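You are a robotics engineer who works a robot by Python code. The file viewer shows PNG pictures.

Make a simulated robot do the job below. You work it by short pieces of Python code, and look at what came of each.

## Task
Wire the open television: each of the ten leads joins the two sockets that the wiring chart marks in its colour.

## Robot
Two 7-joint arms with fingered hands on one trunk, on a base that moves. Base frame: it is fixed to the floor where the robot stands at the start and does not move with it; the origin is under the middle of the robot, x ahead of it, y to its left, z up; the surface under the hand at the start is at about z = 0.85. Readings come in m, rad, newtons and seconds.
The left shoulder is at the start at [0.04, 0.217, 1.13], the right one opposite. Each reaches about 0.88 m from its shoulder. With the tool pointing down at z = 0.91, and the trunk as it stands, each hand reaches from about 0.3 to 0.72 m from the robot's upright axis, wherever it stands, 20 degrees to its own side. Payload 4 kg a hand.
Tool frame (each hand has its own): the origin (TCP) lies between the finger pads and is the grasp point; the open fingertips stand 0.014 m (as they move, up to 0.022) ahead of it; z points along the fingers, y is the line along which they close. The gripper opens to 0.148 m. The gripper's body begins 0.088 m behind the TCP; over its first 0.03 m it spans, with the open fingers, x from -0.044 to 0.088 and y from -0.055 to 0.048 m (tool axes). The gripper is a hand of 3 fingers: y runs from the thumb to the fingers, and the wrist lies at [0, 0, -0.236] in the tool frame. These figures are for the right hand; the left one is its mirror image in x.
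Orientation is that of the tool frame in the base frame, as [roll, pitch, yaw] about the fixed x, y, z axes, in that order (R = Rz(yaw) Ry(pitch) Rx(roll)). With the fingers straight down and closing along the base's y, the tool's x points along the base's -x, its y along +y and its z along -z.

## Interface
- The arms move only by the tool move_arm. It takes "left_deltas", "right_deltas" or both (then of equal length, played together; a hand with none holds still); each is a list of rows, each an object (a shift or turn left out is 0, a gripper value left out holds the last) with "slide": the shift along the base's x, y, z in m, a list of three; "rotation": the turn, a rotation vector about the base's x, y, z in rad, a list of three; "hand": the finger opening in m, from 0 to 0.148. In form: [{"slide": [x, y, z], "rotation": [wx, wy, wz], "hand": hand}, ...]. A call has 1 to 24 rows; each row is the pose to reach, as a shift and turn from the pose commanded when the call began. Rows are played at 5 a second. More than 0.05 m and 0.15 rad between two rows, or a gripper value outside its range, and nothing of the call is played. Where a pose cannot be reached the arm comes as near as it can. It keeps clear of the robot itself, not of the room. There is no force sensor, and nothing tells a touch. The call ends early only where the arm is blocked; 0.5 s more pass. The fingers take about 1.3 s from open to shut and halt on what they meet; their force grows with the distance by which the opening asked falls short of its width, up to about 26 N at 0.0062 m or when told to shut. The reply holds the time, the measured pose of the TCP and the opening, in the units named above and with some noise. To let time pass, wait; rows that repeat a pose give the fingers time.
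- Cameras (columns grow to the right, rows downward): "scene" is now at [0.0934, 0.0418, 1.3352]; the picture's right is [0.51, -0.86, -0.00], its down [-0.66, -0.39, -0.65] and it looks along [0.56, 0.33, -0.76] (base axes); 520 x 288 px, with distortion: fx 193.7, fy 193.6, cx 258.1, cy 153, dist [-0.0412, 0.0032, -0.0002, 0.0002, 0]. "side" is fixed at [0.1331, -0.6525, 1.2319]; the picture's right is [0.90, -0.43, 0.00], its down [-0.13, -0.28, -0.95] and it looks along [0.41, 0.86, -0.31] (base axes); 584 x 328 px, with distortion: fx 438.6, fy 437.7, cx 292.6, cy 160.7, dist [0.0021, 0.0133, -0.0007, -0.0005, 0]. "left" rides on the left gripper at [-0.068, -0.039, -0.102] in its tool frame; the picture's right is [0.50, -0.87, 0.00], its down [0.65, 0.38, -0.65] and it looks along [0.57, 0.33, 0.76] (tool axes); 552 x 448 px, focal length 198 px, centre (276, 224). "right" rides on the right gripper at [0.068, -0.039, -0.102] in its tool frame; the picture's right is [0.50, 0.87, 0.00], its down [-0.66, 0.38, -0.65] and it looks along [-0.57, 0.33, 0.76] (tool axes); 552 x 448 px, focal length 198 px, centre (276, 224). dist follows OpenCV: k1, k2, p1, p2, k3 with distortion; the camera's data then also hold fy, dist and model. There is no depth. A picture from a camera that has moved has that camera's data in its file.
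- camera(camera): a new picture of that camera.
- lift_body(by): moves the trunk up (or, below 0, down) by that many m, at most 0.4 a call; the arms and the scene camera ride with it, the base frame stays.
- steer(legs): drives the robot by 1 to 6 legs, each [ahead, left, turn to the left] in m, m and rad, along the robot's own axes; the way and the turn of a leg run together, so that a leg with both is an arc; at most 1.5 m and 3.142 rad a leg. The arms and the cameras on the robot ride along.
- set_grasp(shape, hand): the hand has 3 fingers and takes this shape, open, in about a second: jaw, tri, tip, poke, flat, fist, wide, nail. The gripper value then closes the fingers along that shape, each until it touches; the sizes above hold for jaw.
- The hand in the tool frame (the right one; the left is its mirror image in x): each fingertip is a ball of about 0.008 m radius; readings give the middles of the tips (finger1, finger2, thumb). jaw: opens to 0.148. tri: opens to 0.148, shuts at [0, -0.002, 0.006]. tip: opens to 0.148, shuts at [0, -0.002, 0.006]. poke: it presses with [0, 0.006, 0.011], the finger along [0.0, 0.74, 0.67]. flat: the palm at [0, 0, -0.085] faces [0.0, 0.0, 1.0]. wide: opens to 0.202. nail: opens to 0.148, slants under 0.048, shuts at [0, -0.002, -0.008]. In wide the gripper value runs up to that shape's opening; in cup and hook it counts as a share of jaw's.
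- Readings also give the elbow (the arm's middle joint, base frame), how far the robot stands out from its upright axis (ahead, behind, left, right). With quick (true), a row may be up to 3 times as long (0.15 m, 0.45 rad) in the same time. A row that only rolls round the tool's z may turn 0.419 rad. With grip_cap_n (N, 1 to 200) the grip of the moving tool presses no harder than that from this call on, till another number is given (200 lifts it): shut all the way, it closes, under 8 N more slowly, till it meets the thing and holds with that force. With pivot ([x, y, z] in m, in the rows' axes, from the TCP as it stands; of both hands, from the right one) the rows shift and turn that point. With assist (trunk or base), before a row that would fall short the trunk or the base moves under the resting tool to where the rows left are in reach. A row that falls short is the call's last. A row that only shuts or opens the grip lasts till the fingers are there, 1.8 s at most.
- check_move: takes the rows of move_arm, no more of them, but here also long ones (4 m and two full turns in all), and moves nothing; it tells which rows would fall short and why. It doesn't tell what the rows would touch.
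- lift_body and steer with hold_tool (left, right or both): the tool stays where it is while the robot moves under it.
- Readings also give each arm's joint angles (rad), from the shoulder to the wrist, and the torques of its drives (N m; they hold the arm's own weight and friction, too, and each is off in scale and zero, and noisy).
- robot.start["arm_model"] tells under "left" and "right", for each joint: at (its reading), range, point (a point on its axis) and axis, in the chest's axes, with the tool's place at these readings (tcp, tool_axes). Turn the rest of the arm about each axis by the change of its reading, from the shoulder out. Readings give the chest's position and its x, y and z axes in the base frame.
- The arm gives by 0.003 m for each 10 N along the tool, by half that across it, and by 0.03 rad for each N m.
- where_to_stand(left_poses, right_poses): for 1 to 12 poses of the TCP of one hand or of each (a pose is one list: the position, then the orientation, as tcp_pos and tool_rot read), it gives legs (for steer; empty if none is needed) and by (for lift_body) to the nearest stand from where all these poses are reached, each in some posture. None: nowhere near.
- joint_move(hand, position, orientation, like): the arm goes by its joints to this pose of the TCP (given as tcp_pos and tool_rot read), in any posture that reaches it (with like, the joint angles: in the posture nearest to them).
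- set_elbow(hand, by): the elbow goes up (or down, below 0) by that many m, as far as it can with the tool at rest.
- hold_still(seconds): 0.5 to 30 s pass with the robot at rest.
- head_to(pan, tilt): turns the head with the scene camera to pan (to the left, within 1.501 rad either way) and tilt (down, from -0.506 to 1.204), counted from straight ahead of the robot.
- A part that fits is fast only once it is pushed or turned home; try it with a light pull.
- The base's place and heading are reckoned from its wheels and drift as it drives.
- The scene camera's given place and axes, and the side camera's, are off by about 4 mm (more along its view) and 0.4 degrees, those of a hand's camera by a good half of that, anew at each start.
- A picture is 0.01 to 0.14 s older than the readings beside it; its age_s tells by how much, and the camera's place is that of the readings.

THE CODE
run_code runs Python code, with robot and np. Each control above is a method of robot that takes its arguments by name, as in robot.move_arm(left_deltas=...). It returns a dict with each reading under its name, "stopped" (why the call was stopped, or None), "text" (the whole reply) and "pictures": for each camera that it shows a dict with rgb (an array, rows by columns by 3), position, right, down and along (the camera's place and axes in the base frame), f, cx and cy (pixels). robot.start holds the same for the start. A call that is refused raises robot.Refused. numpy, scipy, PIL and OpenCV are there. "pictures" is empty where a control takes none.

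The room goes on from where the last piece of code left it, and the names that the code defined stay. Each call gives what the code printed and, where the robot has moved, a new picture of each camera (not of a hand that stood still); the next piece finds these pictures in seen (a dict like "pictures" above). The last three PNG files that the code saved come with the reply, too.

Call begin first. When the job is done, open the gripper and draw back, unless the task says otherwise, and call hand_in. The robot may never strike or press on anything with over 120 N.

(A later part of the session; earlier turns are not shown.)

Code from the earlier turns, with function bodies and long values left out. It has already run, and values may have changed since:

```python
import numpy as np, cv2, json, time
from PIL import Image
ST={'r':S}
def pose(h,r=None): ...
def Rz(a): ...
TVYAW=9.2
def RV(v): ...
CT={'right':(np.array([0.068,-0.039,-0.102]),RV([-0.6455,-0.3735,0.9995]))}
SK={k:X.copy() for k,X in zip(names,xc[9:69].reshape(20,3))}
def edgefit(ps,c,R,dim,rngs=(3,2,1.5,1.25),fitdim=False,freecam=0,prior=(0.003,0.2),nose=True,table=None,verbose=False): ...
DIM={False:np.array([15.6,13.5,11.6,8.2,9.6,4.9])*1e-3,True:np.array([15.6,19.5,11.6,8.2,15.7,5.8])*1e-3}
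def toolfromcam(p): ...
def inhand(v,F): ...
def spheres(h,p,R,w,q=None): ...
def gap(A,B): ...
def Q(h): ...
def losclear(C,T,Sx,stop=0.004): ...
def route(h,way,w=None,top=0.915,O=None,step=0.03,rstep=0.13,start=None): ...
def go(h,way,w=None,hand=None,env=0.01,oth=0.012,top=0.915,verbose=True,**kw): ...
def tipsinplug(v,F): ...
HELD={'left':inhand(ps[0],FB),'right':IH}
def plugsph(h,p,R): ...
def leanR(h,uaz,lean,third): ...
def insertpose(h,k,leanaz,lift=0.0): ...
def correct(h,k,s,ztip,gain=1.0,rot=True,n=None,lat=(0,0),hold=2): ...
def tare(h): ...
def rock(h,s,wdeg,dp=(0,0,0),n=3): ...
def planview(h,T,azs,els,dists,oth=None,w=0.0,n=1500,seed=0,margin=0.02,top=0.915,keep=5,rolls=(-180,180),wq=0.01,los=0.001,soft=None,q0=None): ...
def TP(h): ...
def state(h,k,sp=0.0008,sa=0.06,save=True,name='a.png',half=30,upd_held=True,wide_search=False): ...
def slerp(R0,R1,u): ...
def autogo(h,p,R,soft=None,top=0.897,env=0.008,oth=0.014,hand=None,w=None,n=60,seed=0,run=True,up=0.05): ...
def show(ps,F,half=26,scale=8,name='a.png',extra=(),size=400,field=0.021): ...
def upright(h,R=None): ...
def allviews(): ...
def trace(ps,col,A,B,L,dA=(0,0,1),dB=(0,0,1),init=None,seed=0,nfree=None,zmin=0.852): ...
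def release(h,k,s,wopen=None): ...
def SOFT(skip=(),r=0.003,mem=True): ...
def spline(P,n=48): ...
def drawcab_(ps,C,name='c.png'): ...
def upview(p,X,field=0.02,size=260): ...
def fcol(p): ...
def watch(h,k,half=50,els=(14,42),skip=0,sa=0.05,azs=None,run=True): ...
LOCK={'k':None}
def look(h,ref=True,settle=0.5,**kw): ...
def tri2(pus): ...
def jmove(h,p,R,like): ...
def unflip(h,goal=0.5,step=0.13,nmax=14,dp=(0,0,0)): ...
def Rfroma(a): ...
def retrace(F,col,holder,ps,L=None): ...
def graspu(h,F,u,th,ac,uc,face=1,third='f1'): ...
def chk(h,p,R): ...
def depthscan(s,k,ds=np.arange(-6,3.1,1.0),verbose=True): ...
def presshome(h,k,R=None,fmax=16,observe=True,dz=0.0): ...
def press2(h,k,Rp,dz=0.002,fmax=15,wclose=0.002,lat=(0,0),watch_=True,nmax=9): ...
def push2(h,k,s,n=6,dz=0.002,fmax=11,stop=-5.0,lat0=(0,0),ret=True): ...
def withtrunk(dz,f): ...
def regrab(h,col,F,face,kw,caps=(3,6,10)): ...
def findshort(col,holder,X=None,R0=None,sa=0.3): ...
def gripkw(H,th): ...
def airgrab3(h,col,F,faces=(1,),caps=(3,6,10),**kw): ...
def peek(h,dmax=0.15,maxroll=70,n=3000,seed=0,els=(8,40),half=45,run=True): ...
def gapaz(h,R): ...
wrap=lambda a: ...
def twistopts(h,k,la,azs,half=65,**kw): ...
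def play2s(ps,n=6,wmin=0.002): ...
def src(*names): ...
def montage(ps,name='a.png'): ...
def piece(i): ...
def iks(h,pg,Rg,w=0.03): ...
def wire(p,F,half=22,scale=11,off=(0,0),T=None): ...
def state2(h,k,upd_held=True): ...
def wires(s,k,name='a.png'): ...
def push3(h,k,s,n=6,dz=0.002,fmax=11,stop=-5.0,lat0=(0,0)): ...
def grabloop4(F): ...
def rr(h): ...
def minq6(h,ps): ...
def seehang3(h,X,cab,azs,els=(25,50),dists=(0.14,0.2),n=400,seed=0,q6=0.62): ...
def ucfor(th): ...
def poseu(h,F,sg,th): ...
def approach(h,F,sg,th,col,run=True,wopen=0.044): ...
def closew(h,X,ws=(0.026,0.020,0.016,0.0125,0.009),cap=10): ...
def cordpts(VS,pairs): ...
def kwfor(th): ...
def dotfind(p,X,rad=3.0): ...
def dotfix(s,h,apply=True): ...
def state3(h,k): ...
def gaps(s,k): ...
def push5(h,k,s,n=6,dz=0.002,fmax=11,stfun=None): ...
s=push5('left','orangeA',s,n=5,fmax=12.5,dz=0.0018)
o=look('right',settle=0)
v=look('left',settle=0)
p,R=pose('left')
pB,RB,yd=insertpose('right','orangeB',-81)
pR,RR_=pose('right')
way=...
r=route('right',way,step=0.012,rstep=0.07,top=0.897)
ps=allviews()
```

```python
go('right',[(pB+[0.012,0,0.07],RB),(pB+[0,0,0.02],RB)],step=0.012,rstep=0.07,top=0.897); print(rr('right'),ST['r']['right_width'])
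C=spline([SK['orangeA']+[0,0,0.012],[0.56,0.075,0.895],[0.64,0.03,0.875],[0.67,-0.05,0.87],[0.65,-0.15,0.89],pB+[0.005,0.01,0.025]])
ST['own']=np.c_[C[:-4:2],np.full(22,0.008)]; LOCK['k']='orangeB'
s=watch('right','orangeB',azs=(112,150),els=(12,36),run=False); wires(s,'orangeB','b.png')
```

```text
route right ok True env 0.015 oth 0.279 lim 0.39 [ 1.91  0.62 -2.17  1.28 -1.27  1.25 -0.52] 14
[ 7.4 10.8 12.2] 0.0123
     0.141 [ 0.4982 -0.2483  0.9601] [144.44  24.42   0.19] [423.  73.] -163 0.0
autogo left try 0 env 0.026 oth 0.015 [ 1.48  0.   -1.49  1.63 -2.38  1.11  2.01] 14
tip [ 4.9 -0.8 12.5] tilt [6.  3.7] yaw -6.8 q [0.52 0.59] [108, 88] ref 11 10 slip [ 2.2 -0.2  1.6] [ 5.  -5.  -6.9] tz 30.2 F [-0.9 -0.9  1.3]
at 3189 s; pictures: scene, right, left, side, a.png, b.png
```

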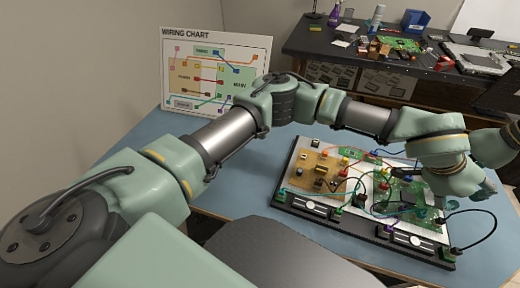

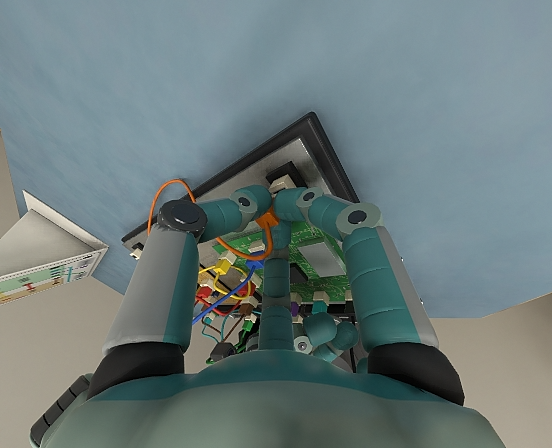

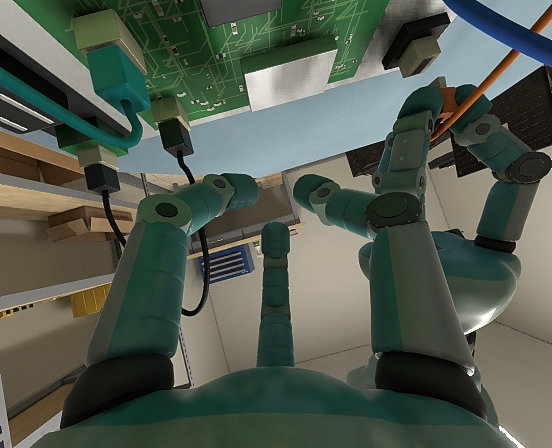

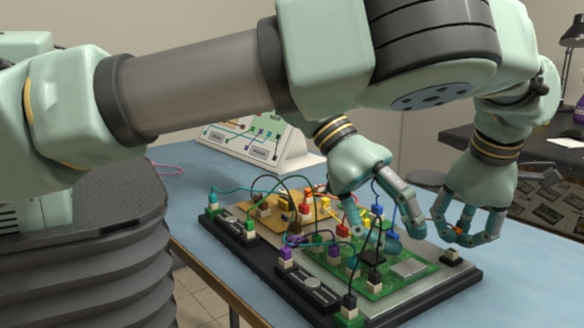

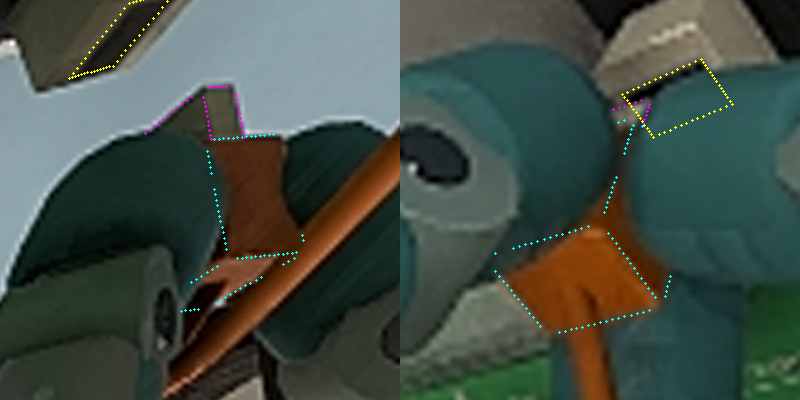

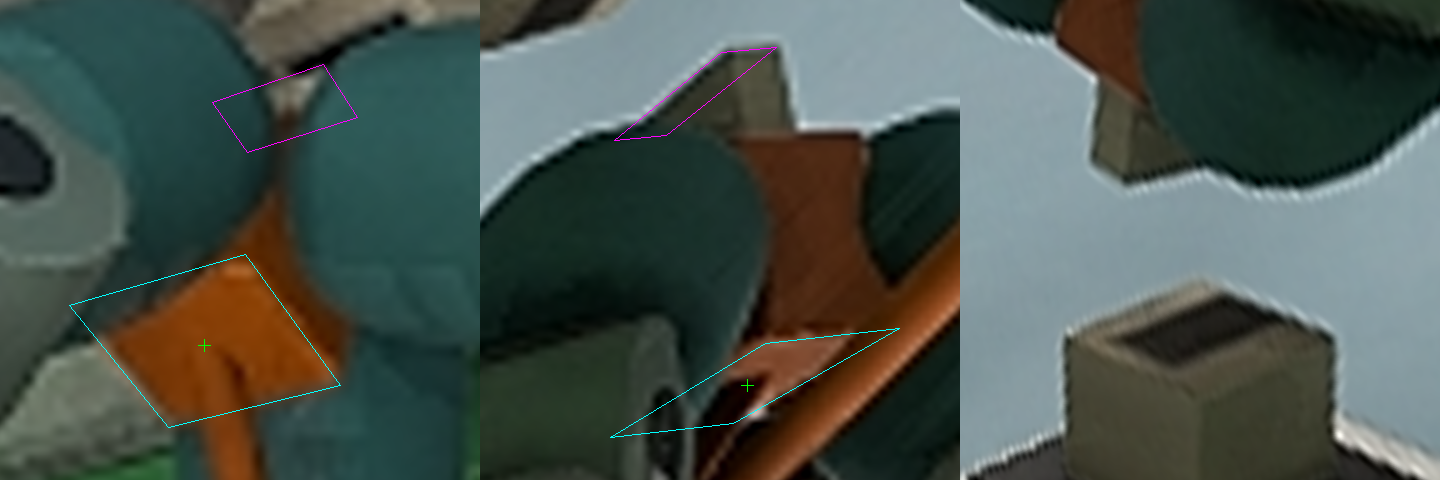

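```python
ps=allviews()
for p_ in ps[:2]: p_['sph']=ps[2]['sph']
pa,Ra=pose('right'); cH,Rp=HELD['right']; Bp=pa+Ra@(cH-Rp[:,0]*0.008)
init=np.array([[0.56,0.075,0.895],[0.64,0.04,0.875],[0.67,-0.04,0.88],[0.64,-0.13,0.93],[0.605,-0.19,0.95]])
Cc,cst,_=trace(ps,'orange',SK['orangeA']+[0,0,0.014],Bp,0.44,(0.5,0.6,-0.6),(-0.7,0.4,0.6),init=init,nfree=5); print(cst,np.round(Cc[::4],3).tolist()); drawcab_(ps,Cc)
ST['own']=np.c_[Cc[:-4:2],np.full(22,0.005)]; soft=np.vstack([SOFT(),ST['own']])
SI=[spheres('right',pa+[0,0,z],Ra,TP('right'),Q('right')) for z in (0,-0.012,-0.02)]
VV=[]
for seed in range(3): VV+=planview('left',SK['orangeB']+[0,0,0.003],(75,125),(10,40),(0.125,0.25),oth=SI,w=TP('left'),n=8000,top=0.897,soft=soft,keep=6,seed=seed)
VV.sort(key=lambda c:c[0])
for c_ in VV[:12]: print(round(c_[0],3),c_[1],np.round(c_[3],2),np.round(c_[4][:3],2),np.round(c_[4][3]),round(c_[4][4]),round(float(c_[4][5]),3))
```

```text
0.47315001142445984 [[0.511, 0.059, 0.91], [0.523, 0.066, 0.901], [0.543, 0.065, 0.891], [0.571, 0.055, 0.881], [0.598, 0.034, 0.874], [0.612, 0.002, 0.877], [0.606, -0.036, 0.888], [0.577, -0.077, 0.903], [0.548, -0.114, 0.924], [0.538, -0.146, 0.946], [0.556, -0.18, 0.954], [0.595, -0.212, 0.943]]
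0.12 [ 0.6994 -0.1702  0.9441] [ 1.32  0.01 -1.18  0.93 -1.98  0.91  1.88] [88.94 15.77  0.16] [121.  81.] 170 0.002
0.12 [ 0.693  -0.1375  0.929 ] [ 1.4  -0.02 -1.26  0.94 -2.25  1.22  2.36] [99.92 24.28  0.16] [104.  74.] 153 0.0
0.12 [ 0.6933 -0.1693  0.9423] [ 1.45 -0.05 -1.4   1.04 -2.39  1.1   2.15] [94.67 23.23  0.16] [101. 144.] -180 0.0
0.121 [ 0.6768 -0.1526  0.9823] [ 1.4   0.08 -1.33  1.35 -2.65  1.15  2.47] [104.13  27.69   0.17] [111.  69.] -177 0.0
0.121 [ 0.6753 -0.1685  0.9778] [ 1.32  0.09 -1.22  1.26 -2.33  0.92  2.22] [99.2  24.11  0.17] [154.  56.] 177 0.0
0.125 [ 0.6965 -0.1579  0.9682] [ 1.42  0.04 -1.32  1.13 -2.34  1.02  2.13] [91.7  25.03  0.18] [94. 98.] -178 0.0
0.126 [ 0.6723 -0.1382  0.9941] [ 1.45  0.08 -1.37  1.41 -2.74  1.28  2.57] [107.68  30.51   0.19] [97. 59.] -176 0.0
0.126 [ 0.6809 -0.1657  0.9834] [ 1.51 -0.   -1.48  1.27 -2.66  1.19  2.3 ] [99.72 31.55  0.17] [ 94. 123.] -165 0.0
0.126 [ 0.7033 -0.143   0.9415] [ 1.42 -0.02 -1.26  0.88 -2.11  1.13  2.09] [92.22 23.15  0.18] [101.  77.] 160 0.0
0.126 [ 0.7022 -0.1758  0.9733] [ 1.3   0.06 -1.21  0.98 -1.68  0.67  1.28] [75.01 13.9   0.17] [ 92. 107.] -162 0.0
0.127 [ 0.6995 -0.1855  0.9497] [ 1.34 -0.01 -1.24  0.88 -1.79  0.81  1.4 ] [78.08 13.17  0.16] [114. 132.] -172 0.0
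0.127 [ 0.6687 -0.1674  1.0008] [ 1.51  0.   -1.43  1.34 -2.74  1.29  2.49] [109.88  36.27   0.17] [109.  58.] -169 0.008
at 3189 s; pictures: scene, side, c.png
```

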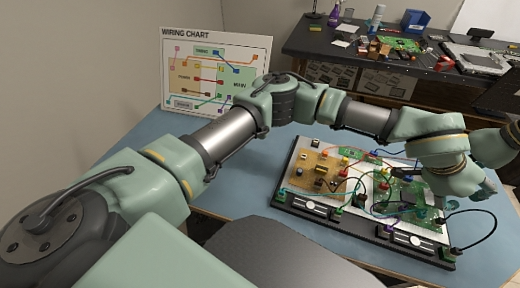

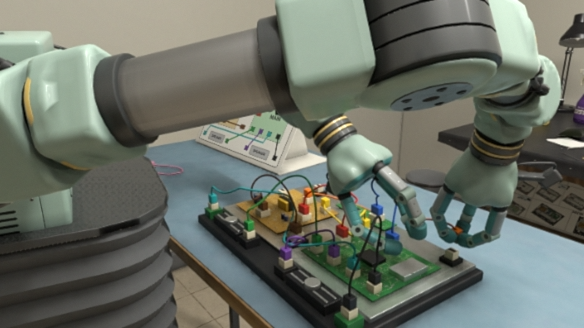

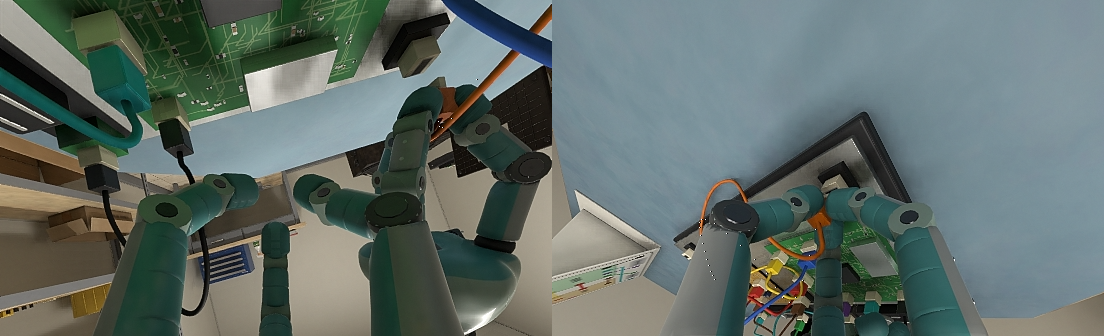

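```python
print(tri2([(ps[0],(470,98)),(ps[1],(222,247))]))
C=spline([SK['orangeA']+[0,0,0.012],[0.56,0.075,0.895],[0.64,0.03,0.875],[0.665,-0.04,0.875],[0.635,-0.12,0.91],[0.605,-0.185,0.945],[0.60,-0.215,0.945],Bp])
ST['own']=np.c_[C[:-3],np.full(45,0.006)]; soft=np.vstack([SOFT(),ST['own']])
for c_ in VV[:12]: print(round(gap(spheres('left',c_[1],c_[2],TP('left')),soft),3),round(losclear(c_[1]+c_[2]@CT['left'][0],SK['orangeB']+[0,0,0.003],soft,0.02),3),np.round(c_[4][:3],2),c_[1],np.round(c_[1]+c_[2]@CT['left'][0],3))
```

```text
[ 0.6033 -0.1935  0.9408]
0.011 0.003 [88.94 15.77  0.16] [ 0.6994 -0.1702  0.9441] [ 0.616 -0.073  0.942]
0.012 0.009 [99.92 24.28  0.16] [ 0.693  -0.1375  0.929 ] [ 0.587 -0.075  0.967]
0.004 0.005 [94.67 23.23  0.16] [ 0.6933 -0.1693  0.9423] [ 0.601 -0.081  0.96 ]
0.017 0.011 [104.13  27.69   0.17] [ 0.6768 -0.1526  0.9823] [ 0.575 -0.074  0.98 ]
0.013 0.009 [99.2  24.11  0.17] [ 0.6753 -0.1685  0.9778] [ 0.589 -0.074  0.967]
0.027 0.0 [91.7  25.03  0.18] [ 0.6965 -0.1579  0.9682] [ 0.608 -0.065  0.973]
0.024 0.011 [107.68  30.51   0.19] [ 0.6723 -0.1382  0.9941] [ 0.564 -0.069  0.994]
0.019 0.005 [99.72 31.55  0.17] [ 0.6809 -0.1657  0.9834] [ 0.588 -0.077  0.99 ]
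0.029 0.002 [92.22 23.15  0.18] [ 0.7033 -0.143   0.9415] [ 0.607 -0.063  0.968]
0.023 0.003 [75.01 13.9   0.17] [ 0.7022 -0.1758  0.9733] [ 0.657 -0.06   0.941]
0.011 -0.002 [78.08 13.17  0.16] [ 0.6995 -0.1855  0.9497] [ 0.645 -0.07   0.936]
0.009 0.008 [109.88  36.27   0.17] [ 0.6687 -0.1674  1.0008] [ 0.565 -0.091  1.002]
at 3189 s; pictures: none, as the robot has not moved
```

```python
c_=VV[3]; p,R=pose('left')
go('left',[(p+[-0.01,0.01,0.09],R)],top=0.897,oth=0.01,verbose=False)
autogo('left',c_[1],c_[2],soft=soft,n=40); print(rr('right'))
s=state('right','orangeB',sp=0.0015,sa=0.08,wide_search=True); wires(s,'orangeB','b.png'); print(tipsinplug(s['v'],s['F']))
```

```text
autogo left try 2 env 0.049 oth 0.028 [ 1.43  0.08 -1.37  1.35 -2.63  1.12  2.51] 16
[ 7.4 10.8 12.2]
tip [ 5.1 -0.4 11.9] tilt [9.  3.7] yaw -5.0 q [0.73 0.54] [100, 94] ref 11 10 slip [-0.7  0.2 -0.7] [ 0.3 -3.1  1.6] tz 30.1 F [-1.2 -1.7  1.6]
[[1.1, 12.7, 0.9], [0.7, 0.2, 10.2], [1.3, -0.7, -10.3]]
at 3196 s; pictures: scene, left, side, a.png, b.png
```

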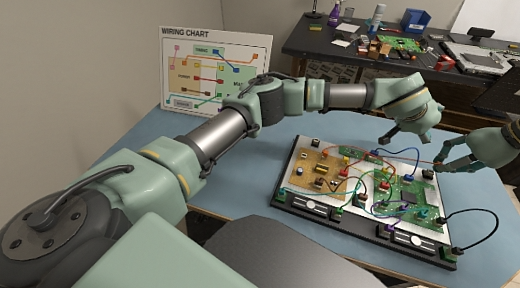

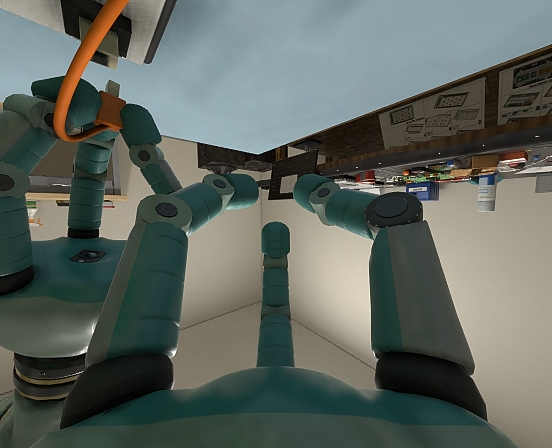

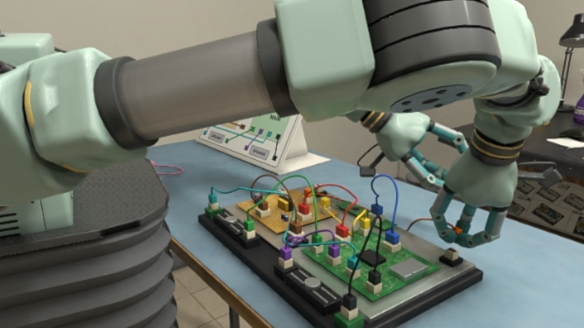

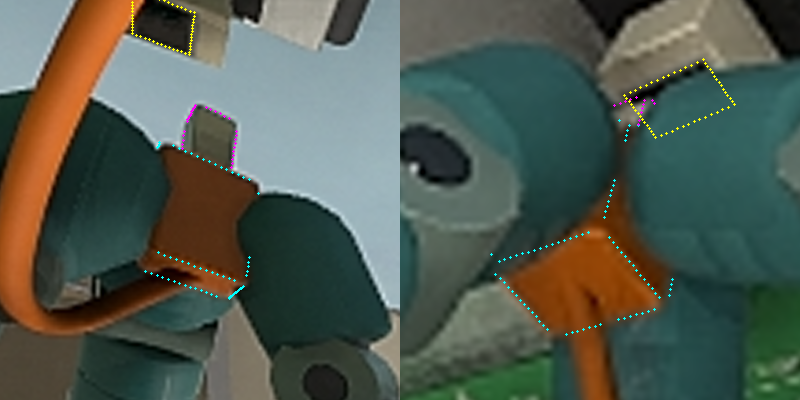

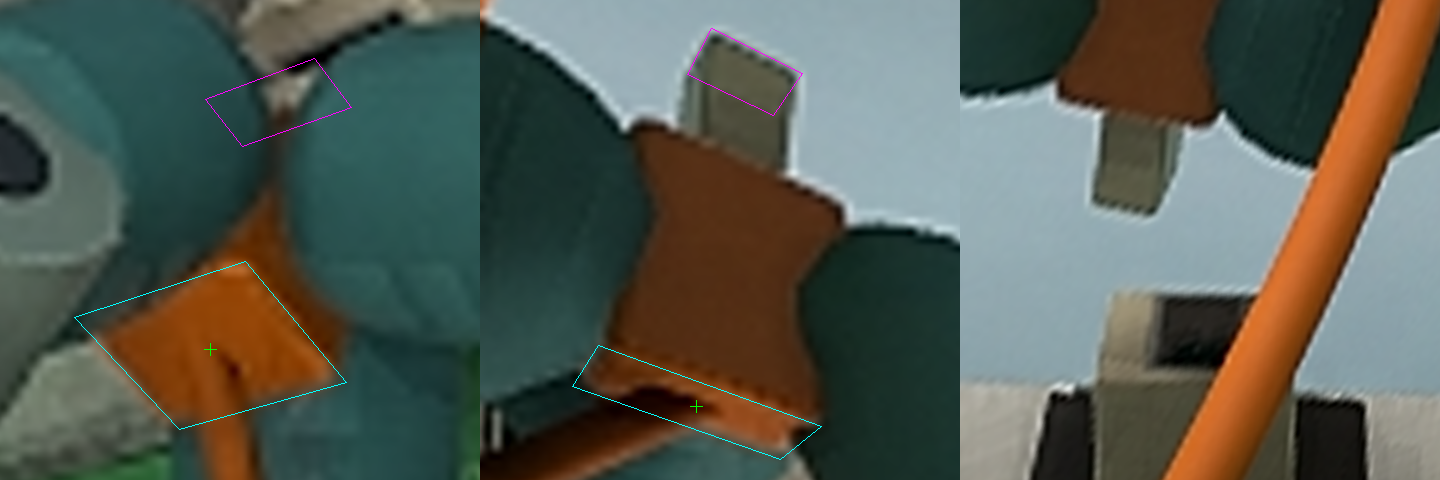

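```python
o1=ps[0]; o1['hands']=[(s['v']['tips'],*toolfromcam(s['v']))]; F=s['F']; best=None; rng=np.random.default_rng(0)
for i in range(10):
    G=edgefit([s['o'],o1,s['v']],F['c']+rng.normal(size=3)*0.0007,RV(rng.normal(size=3)*0.04)@F['R'],DIM[False],rngs=(2.5,1.75,1.25,1.0),freecam=0.0003,prior=(0.002,0.1)); N=np.array(G['n']); sc=(G['q']*N).sum()-0.5*((1-G['q'])*N).sum()
    tip=Rz(TVYAW).T@(G['c']+G['R'][:,0]*0.016-SK['orangeB'])*1000; a=Rz(TVYAW).T@G['R']; print(np.round(G['q'],2),G['n'],np.round(tip,1),np.round(np.degrees(a[:2,0]),1),'yaw %.1f'%np.degrees(np.arctan(-a[0,1]/a[1,1])),round(sc))
    if best is None or sc>best[0]: best=(sc,G)
G=best[1]; show([s['o'],o1,s['v']],G,size=460); print(o1['nref'],o1.get('lock'))
```

```text
[0.72 0.64 0.58] [99, 97, 95] [ 5.3 -0.8 12.2] [8.5 3.2] yaw -4.7 136
[0.72 0.69 0.56] [102, 96, 93] [ 5.3 -0.7 12.2] [8.9 3.1] yaw -4.0 141
[0.51 0.65 0.54] [101, 102, 96] [ 4.7 -0.4 12.2] [7.5 3.6] yaw -3.4 106
[0.72 0.64 0.61] [99, 97, 95] [ 5.3 -0.7 12.2] [8.6 3.3] yaw -4.5 141
[0.7  0.64 0.58] [99, 97, 96] [ 5.3 -0.8 12.2] [8.5 3.1] yaw -4.7 134
[0.69 0.64 0.57] [98, 97, 93] [ 5.2 -0.8 12.2] [8.4 3.2] yaw -4.8 130
[0.76 0.66 0.58] [98, 97, 95] [ 5.2 -0.8 12.2] [8.6 3.1] yaw -4.5 144
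[0.7  0.64 0.57] [98, 97, 93] [ 5.2 -0.8 12.2] [8.3 3.3] yaw -4.5 132
[0.61 0.68 0.6 ] [98, 100, 92] [ 5.1 -0.7 12.2] [7.4 3.4] yaw -4.4 130
[0.68 0.64 0.57] [98, 97, 94] [ 5.2 -0.8 12.2] [8.4 3.2] yaw -4.7 130
10 [-0.0004  0.0017  0.0023]
at 3196 s; pictures: a.png
```

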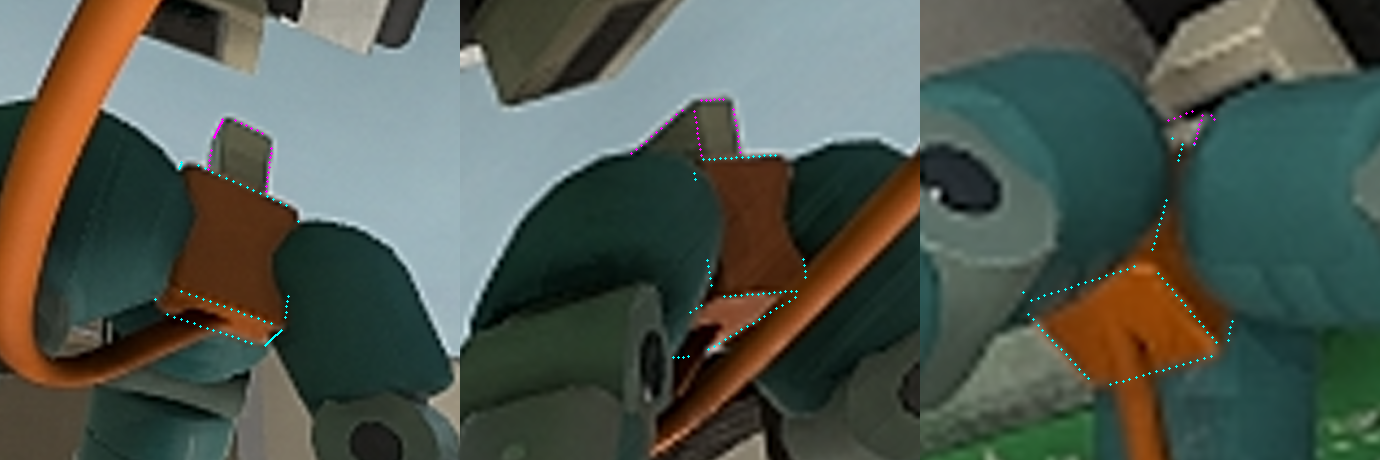

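```python
HELD['right']=inhand(s['v'],G); s=state2('right','orangeB')
for z_ in (0.005,0.002,0.0015):
    correct('right','orangeB',s,z_,0.9); s=state2('right','orangeB')
wires(s,'orangeB'); print(rr('right'),tipsinplug(s['v'],s['F']),s['o'].get('lock'),s['v'].get('lock'))
s2=state('right','orangeB',upd_held=False,name='b.png')
```

```text
tip [ 5.  -0.7 11.9] tilt [9.5 3. ] yaw -4.9 q [0.78] [97] ref 11 10 slip [-0.4  0.  -0.4] dep 0.7 [ 0.1 -0.9 -0.5] tz 30.1 F [-1.4 -1.2  2. ]
tip [-0.2  0.8  5.1] tilt [1.5 2.1] yaw -1.0 q [0.71] [99] ref 10 10 slip [-0.4  0.  -0.2] dep 0.2 [ 1.4  0.4 -0.4] tz 24.2 F [ 1.2  1.1 -2.4]
tip [0.2 0.  2. ] tilt [ 0.1 -1.3] yaw -1.3 q [0.67] [94] ref 10 10 slip [-0.  -0.1  0.3] dep 0.9 [-1.5  0.1 -0.8] tz 21.1 F [ 0.4  0.5 -1.2]
tip [1.1 0.2 1.2] tilt [ 0.2 -0.9] yaw -1.2 q [0.74] [95] ref 10 10 slip [ 0.1 -0.   0.1] dep 0.5 [-0.8 -0.2 -1. ] tz 20.1 F [ 1.4  1.3 -1.1]
[ 7.2 10.8 12.2] [[1.9, 12.1, -0.8], [0.8, 0.4, 9.6], [1.4, -1.4, -10.8]] [0.0013 0.0009 0.0001] [ 0.0011  0.0004 -0.0004]
tip [0.3 0.8 1.3] tilt [-1.8  0.6] yaw 0.4 q [0.59 0.57] [99, 68] ref 0 10 slip [-0.3  0.1 -0. ] [1.1 2.2 1.6] tz 20.1 F [ 0.5  1.2 -1.5]
at 3201 s; pictures: scene, right, side, a.png, b.png
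```

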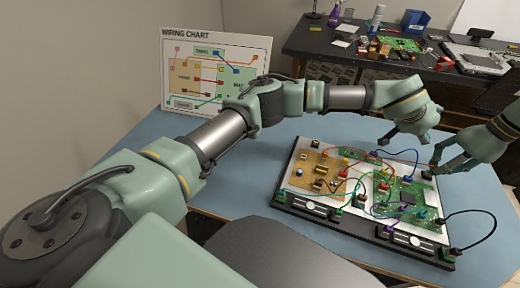

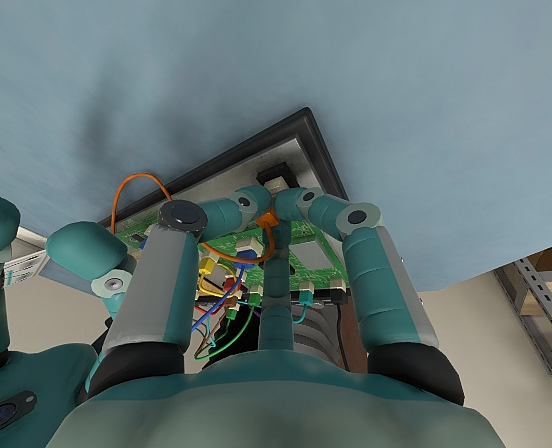

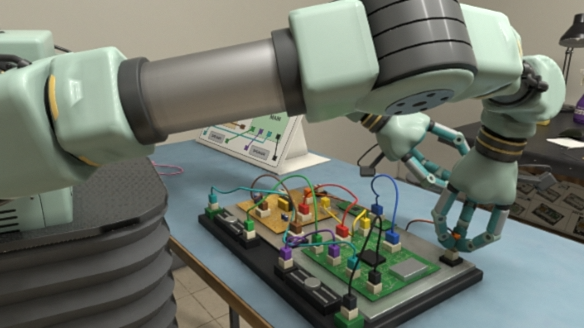

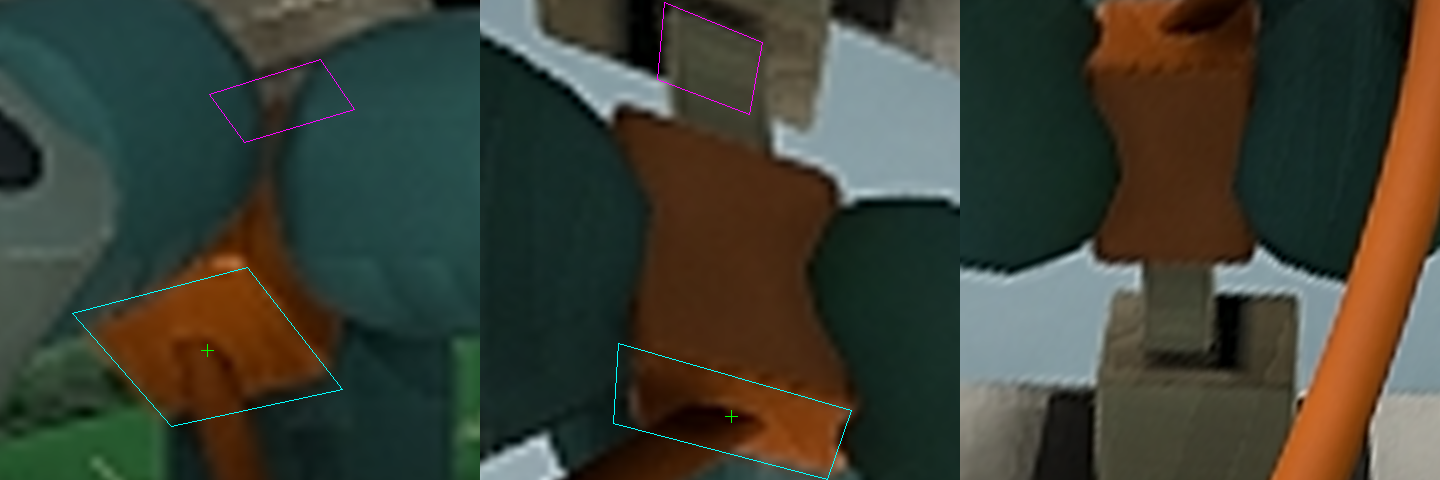

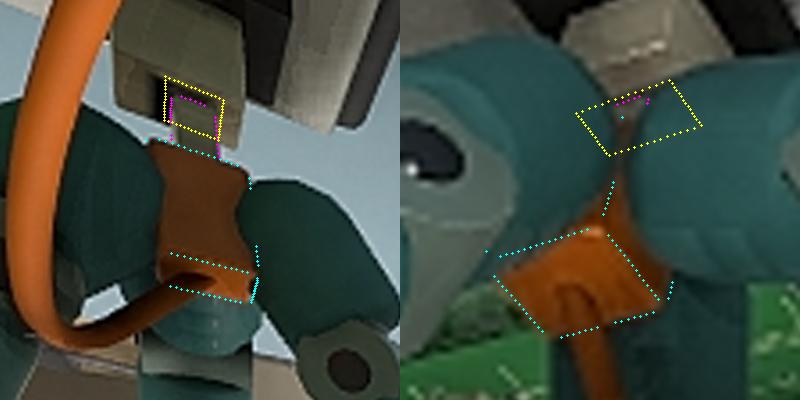

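```python
rock('right',s,[0,0,0],(-0.0011,-0.0002,0),n=1); s=state2('right','orangeB'); tare('right'); ims=[gaps(s,'orangeB')]
for i in range(3):
    lat=-s['tip'][0]*0.0007 if s['tip'][2]>0.3 and abs(s['tip'][0])>0.3 else 0
    rock('right',s,[0,0,0],(lat,0,-0.0015),n=2); s=state2('right','orangeB'); ims.append(gaps(s,'orangeB'))
    if s['force'][2]>3: break
Image.fromarray(np.hstack(ims)).save('b.png'); wires(s,'orangeB')
```

```text
tip [-0.4  0.3  2. ] tilt [-0.2  0.1] yaw 1.6 q [0.7] [94] ref 10 10 slip [ 0.4 -0.   0.2] dep 0.3 [0.9 0.5 2.8] tz 20.6 F [ 0.6  0.6 -1.5]
tip [-0.1 -0.4  0.9] tilt [ 0.1 -0.4] yaw -0.1 q [0.72] [95] ref 10 10 slip [-0.2  0.  -0.2] dep 0.6 [-0.4 -0.4 -1.7] tz 19.8 F [ 0.2 -0.  -0.1]
tip [ 0.1 -0.6 -0.2] tilt [ 0.5 -1.4] yaw 0.4 q [0.77] [79] ref 10 10 slip [ 0.   0.  -0.1] dep 1.0 [-1.  -0.6  0.5] tz 18.7 F [-0.  -0.2  2. ]
tip [-0.1 -0.5 -1.6] tilt [-0.9 -1.9] yaw -1.3 q [0.69] [61] ref 10 10 slip [ 0.4 -0.   0.2] dep 0.9 [-0.7  1.3 -1.7] tz 17.1 F [ 0.6 -0.1  4.1]
at 3207 s; pictures: scene, right, side, b.png, a.png
```

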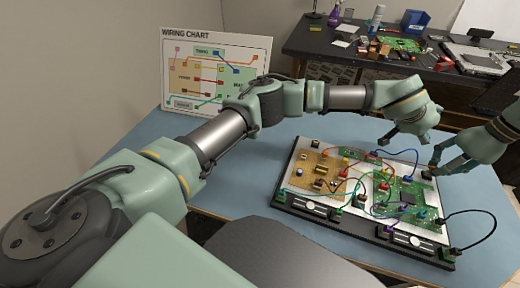

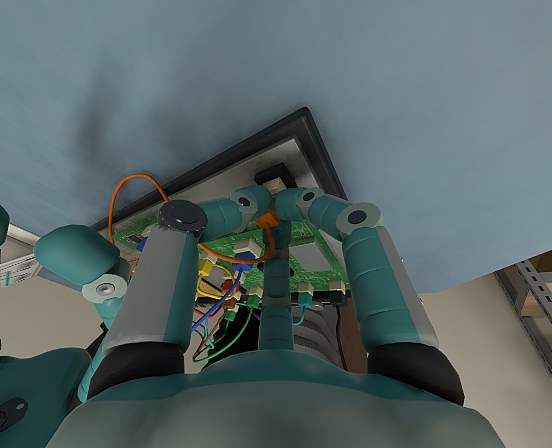

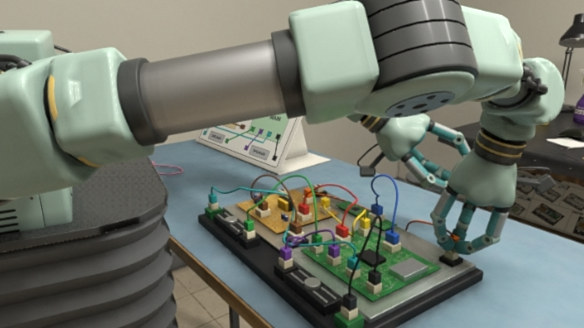

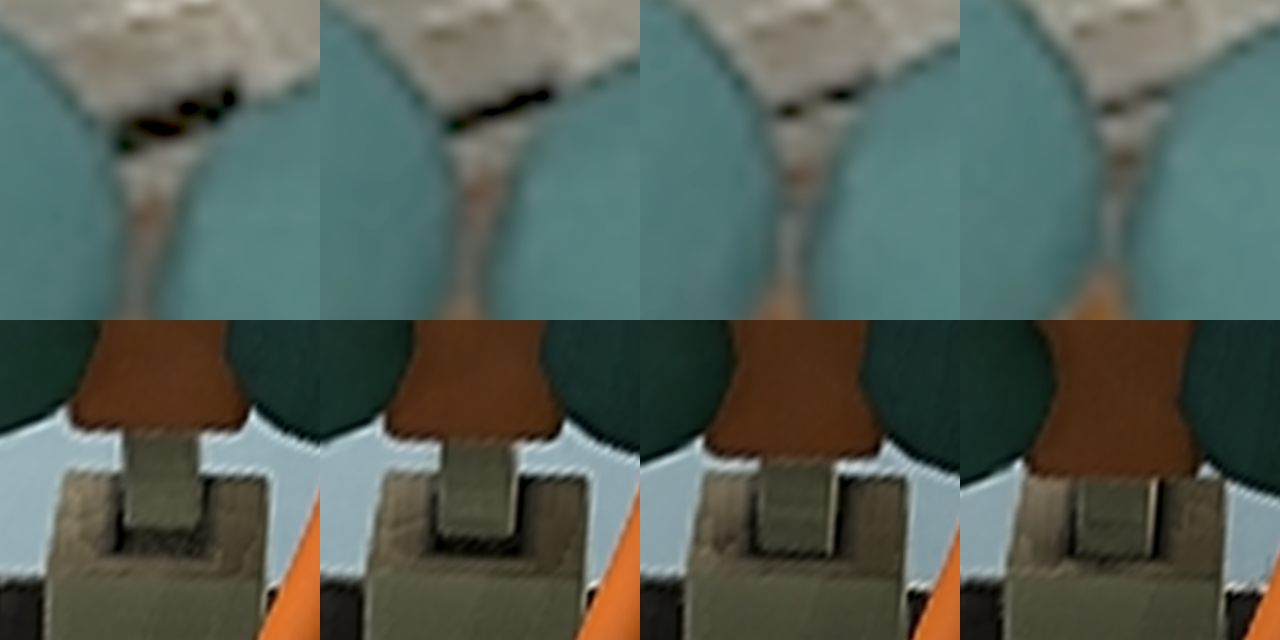

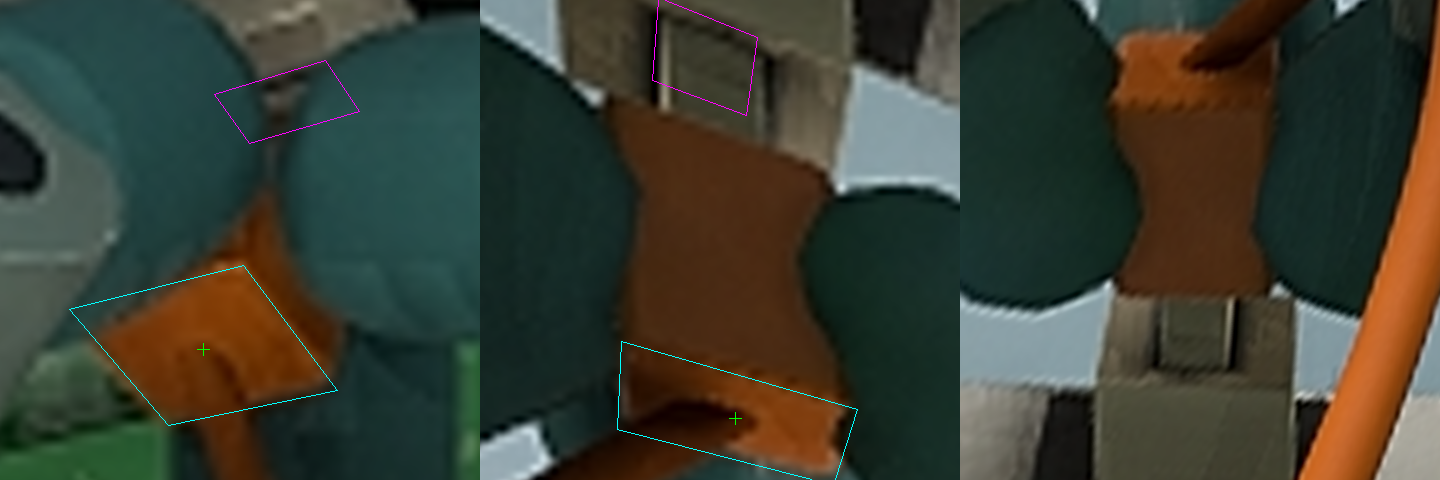

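```python
s=push5('right','orangeB',s,n=6,fmax=11.5,stfun=state2); print(rr('right'))
```

```text
tip [-0.1 -0.5 -2. ] tilt [-0.9  0.6] yaw -1.2 q [0.74] [62] ref 10 10 slip [ 0.1 -0.2  0.6] dep 0.8 [2.3 0.6 0.2] tz 16.1 F [-0.1 -1.2  7.9]
tip [-0.1 -0.7 -2.4] tilt [-1.1  1.9] yaw -2.6 q [0.77] [64] ref 10 10 slip [ 0.1 -0.2  0.5] dep 0.3 [ 1.2  0.5 -1.4] tz 15.2 F [ 0.3 -1.5  9.3]
tip [-0.1 -0.7 -3.6] tilt [-2.6  1.3] yaw -2.8 q [0.74] [61] ref 10 10 slip [-0.3 -0.2  0.2] dep 0.1 [-0.8  1.3 -0.1] tz 13.8 F [ 0.1 -2.5  9.5]
tip [-0.8 -2.1 -4.6] tilt [-0.6  2.2] yaw -1.8 q [0.7] [69] ref 0 10 slip [-0.8 -0.9  1.5] dep 0.1 [ 1.3 -1.8  0.9] tz 11.4 F [-0.2 -2.5 11.3]
tip [ 0.6 -2.3 -5.2] tilt [-0.1  2.2] yaw -1.7 q [0.81] [67] ref 10 10 slip [ 0.9  0.5 -0.7] dep 0.0 [-0.1 -0.5  0.1] tz 11.5 F [ 0.1 -2.5 13.7]
[[2.0, 9.8, -0.0], [1.6, 1.3, 10.2], [2.2, -1.7, -9.3]] 0.0129
[ 5.3 10.5 11.2]
at 3214 s; pictures: scene, right, side, b.png, a.png
```

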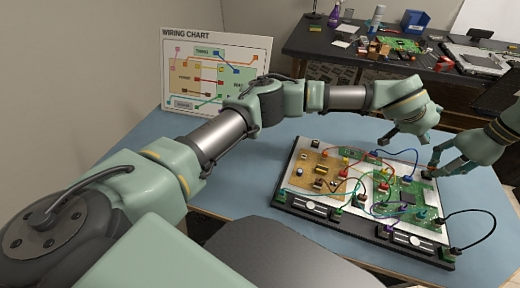

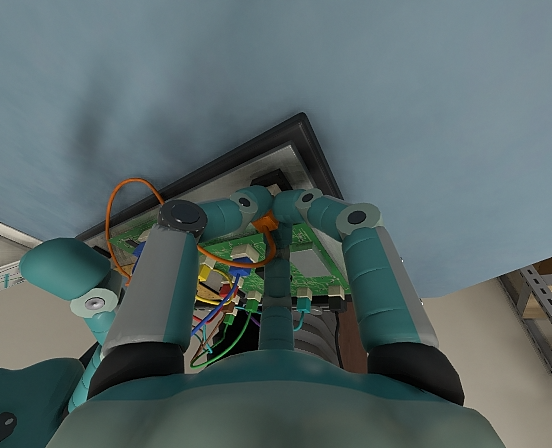

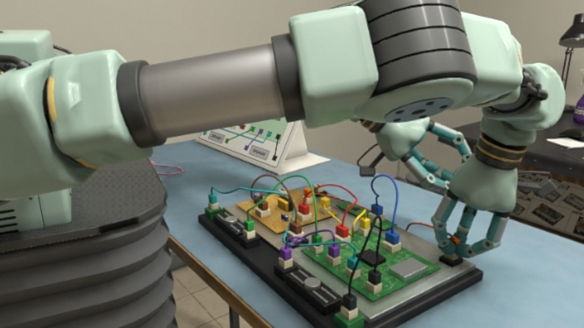

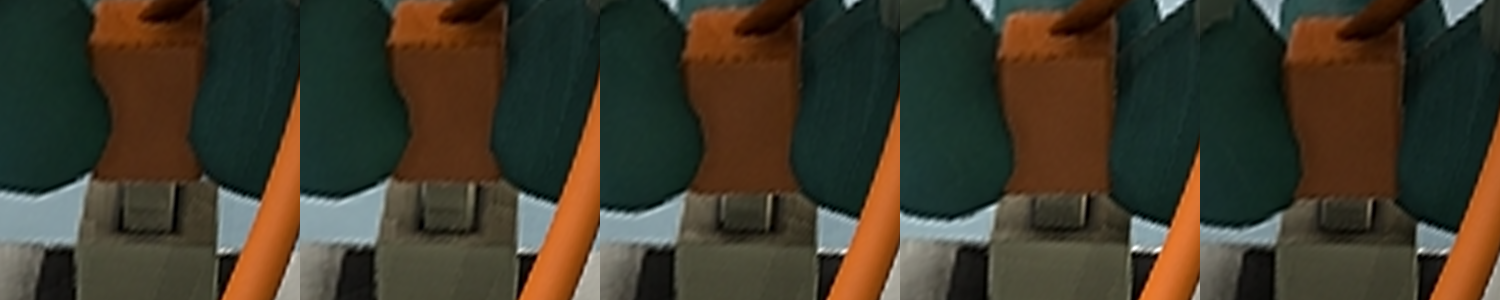

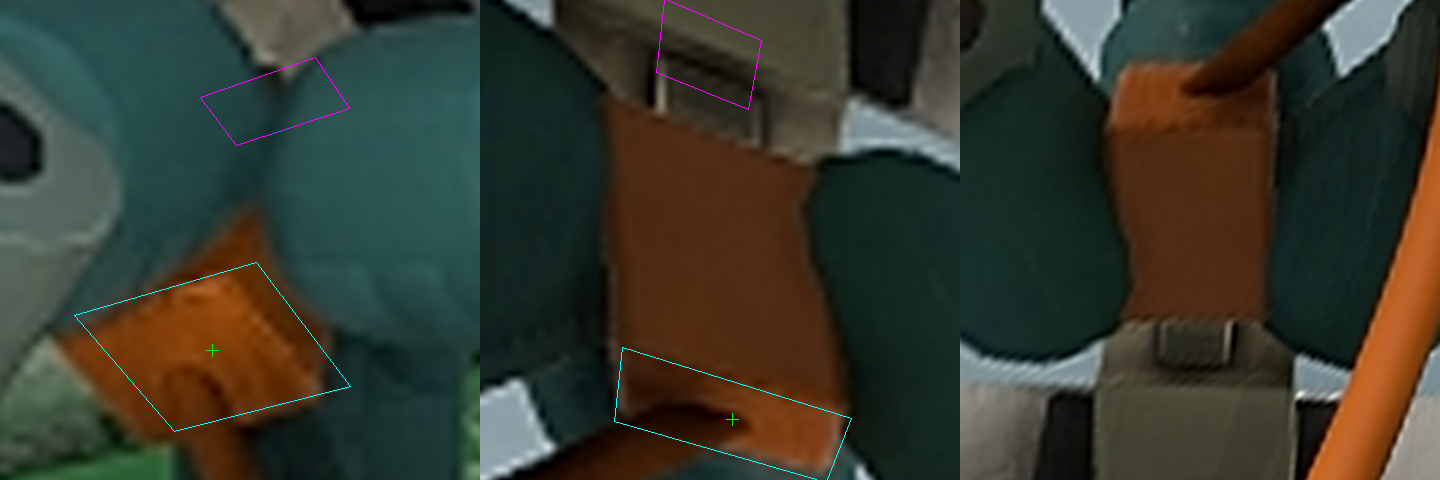

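```python
F=release('right','orangeB',s)
print(pose('right')[0]-SK['orangeB'])
o=look('left'); Image.fromarray(upview(o,SK['orangeB']+[0,0,0.010],0.025,500)).save('b.png')
```

```text
unload F [ 6.1  4.3 -1.7]
orangeB tip [-0.53  0.97 -6.33] tilt [ 0.  -2.6] q [0.56 0.59] ref [10, 10]
[ 0.0009 -0.0075  0.0258]
at 3219 s; pictures: scene, right, side, a.png, b.png
```

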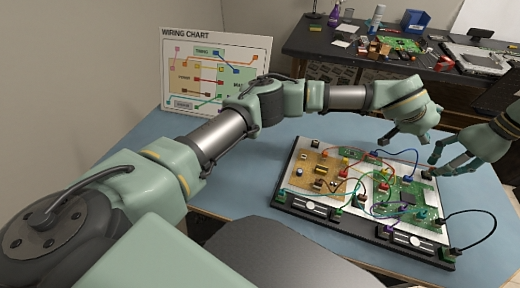

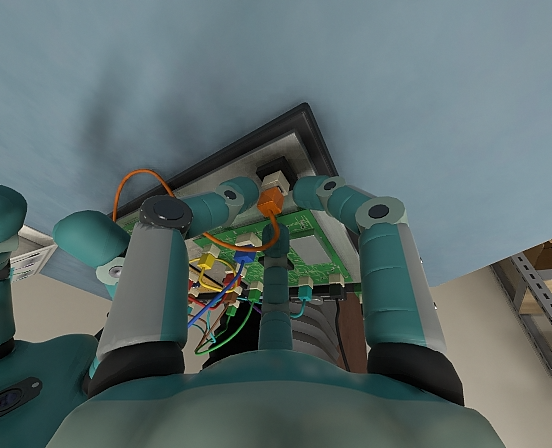

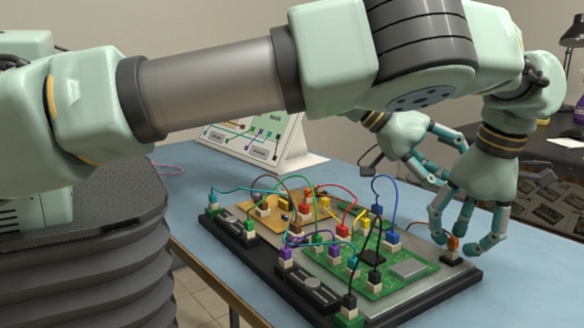

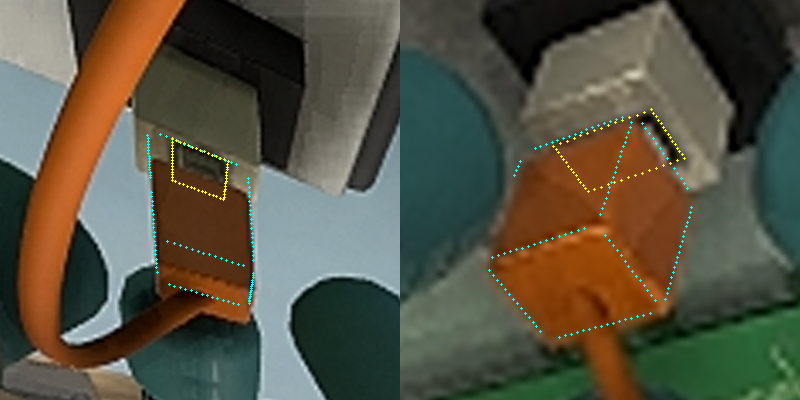

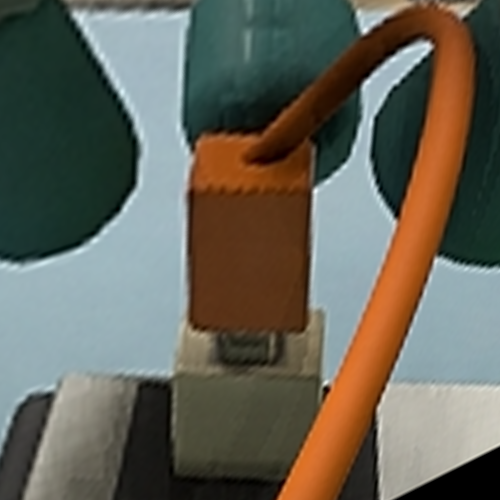

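```python
Rp=upright('right'); pp=SK['orangeB']+[0,0,0.035]
print(np.round(Rp,2)); print(np.round(pose('right')[1],2))
chk('right',pp,Rp)
chk('right',pp-[0,0,0.022],Rp)
print(np.round(Q('right'),2))
```

```text
[[ 0.62 -0.78  0.  ]
 [-0.78 -0.62 -0.  ]
 [ 0.    0.   -1.  ]]
[[ 0.62 -0.78 -0.08]
 [-0.76 -0.61  0.23]
 [-0.22 -0.08 -0.97]]
every row is in reach
right fingertips at the last pose, as now bent (base frame): [[0.614, -0.244, 0.925], [0.591, -0.215, 0.925], [0.628, -0.21, 0.925]]
every row is in reach
right fingertips at the last pose, as now bent (base frame): [[0.614, -0.244, 0.903], [0.591, -0.215, 0.903], [0.628, -0.21, 0.903]]
[ 1.87  0.49 -2.2   1.05 -1.29  1.53 -0.78]
at 3219 s; pictures: scene, side
```

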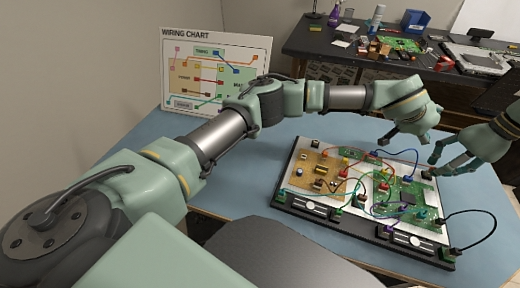

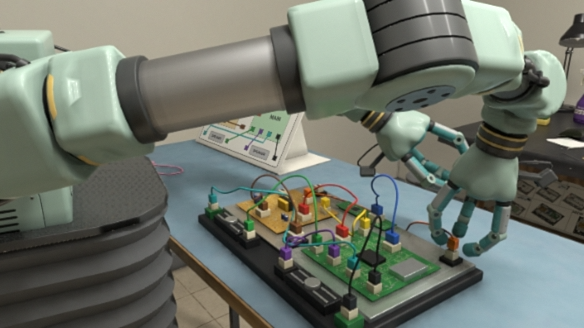

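```python
press2('right','orangeB',Rp,dz=0.004)
```

```text
fine [[-0.8, 0.3, -0.3], [-0.2, -0.2, -0.2]] [-0.1 -0.1  0. ]
lock [ 0.0015  0.0005 -0.0001]
press (F,tz) [(4.3, 34.9), (12.0, 34.5), (15.0, 32.3)] [6.2 4.9 4. ] F [-0.3 -2.6 15. ]
unload [4.9, 0.6]
at 3231 s; pictures: scene, right, side, a.png
```

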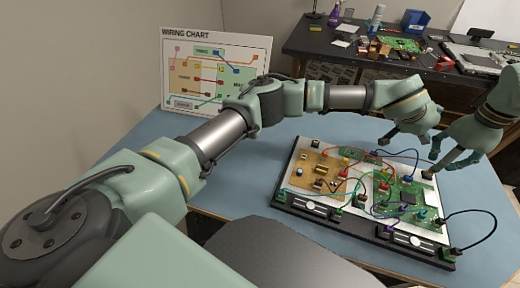

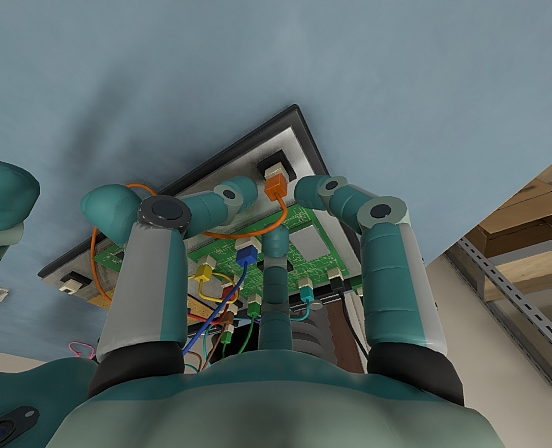

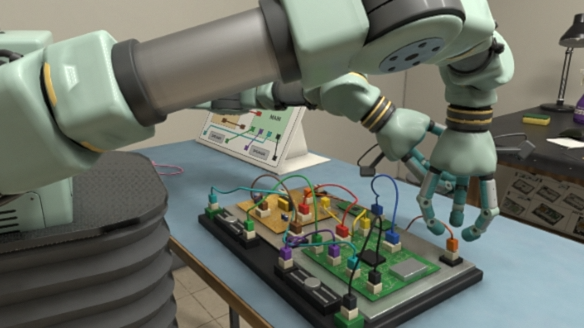

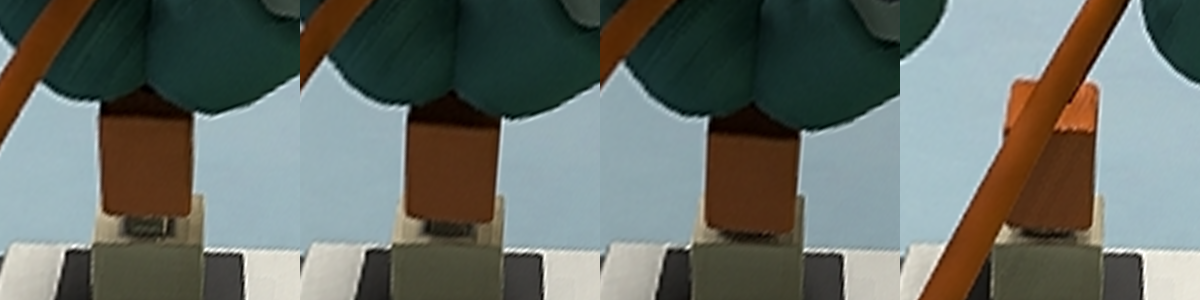

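```python
press2('right','orangeB',Rp,dz=0.002,fmax=18)
```

```text
fine [[0.3, 1.0, 0.8], [-0.2, 1.2, 0.6]] [ 0.  -0.1  0.1]
lock [0.0007 0.0014 0.    ]
press (F,tz) [(6.6, 32.9), (12.7, 32.5), (18.8, 32.8)] [4.4 6.2 5.4] F [ 0.8 -2.5 18.8]
unload [6.8, 1.9]
at 3242 s; pictures: scene, side, a.png
```

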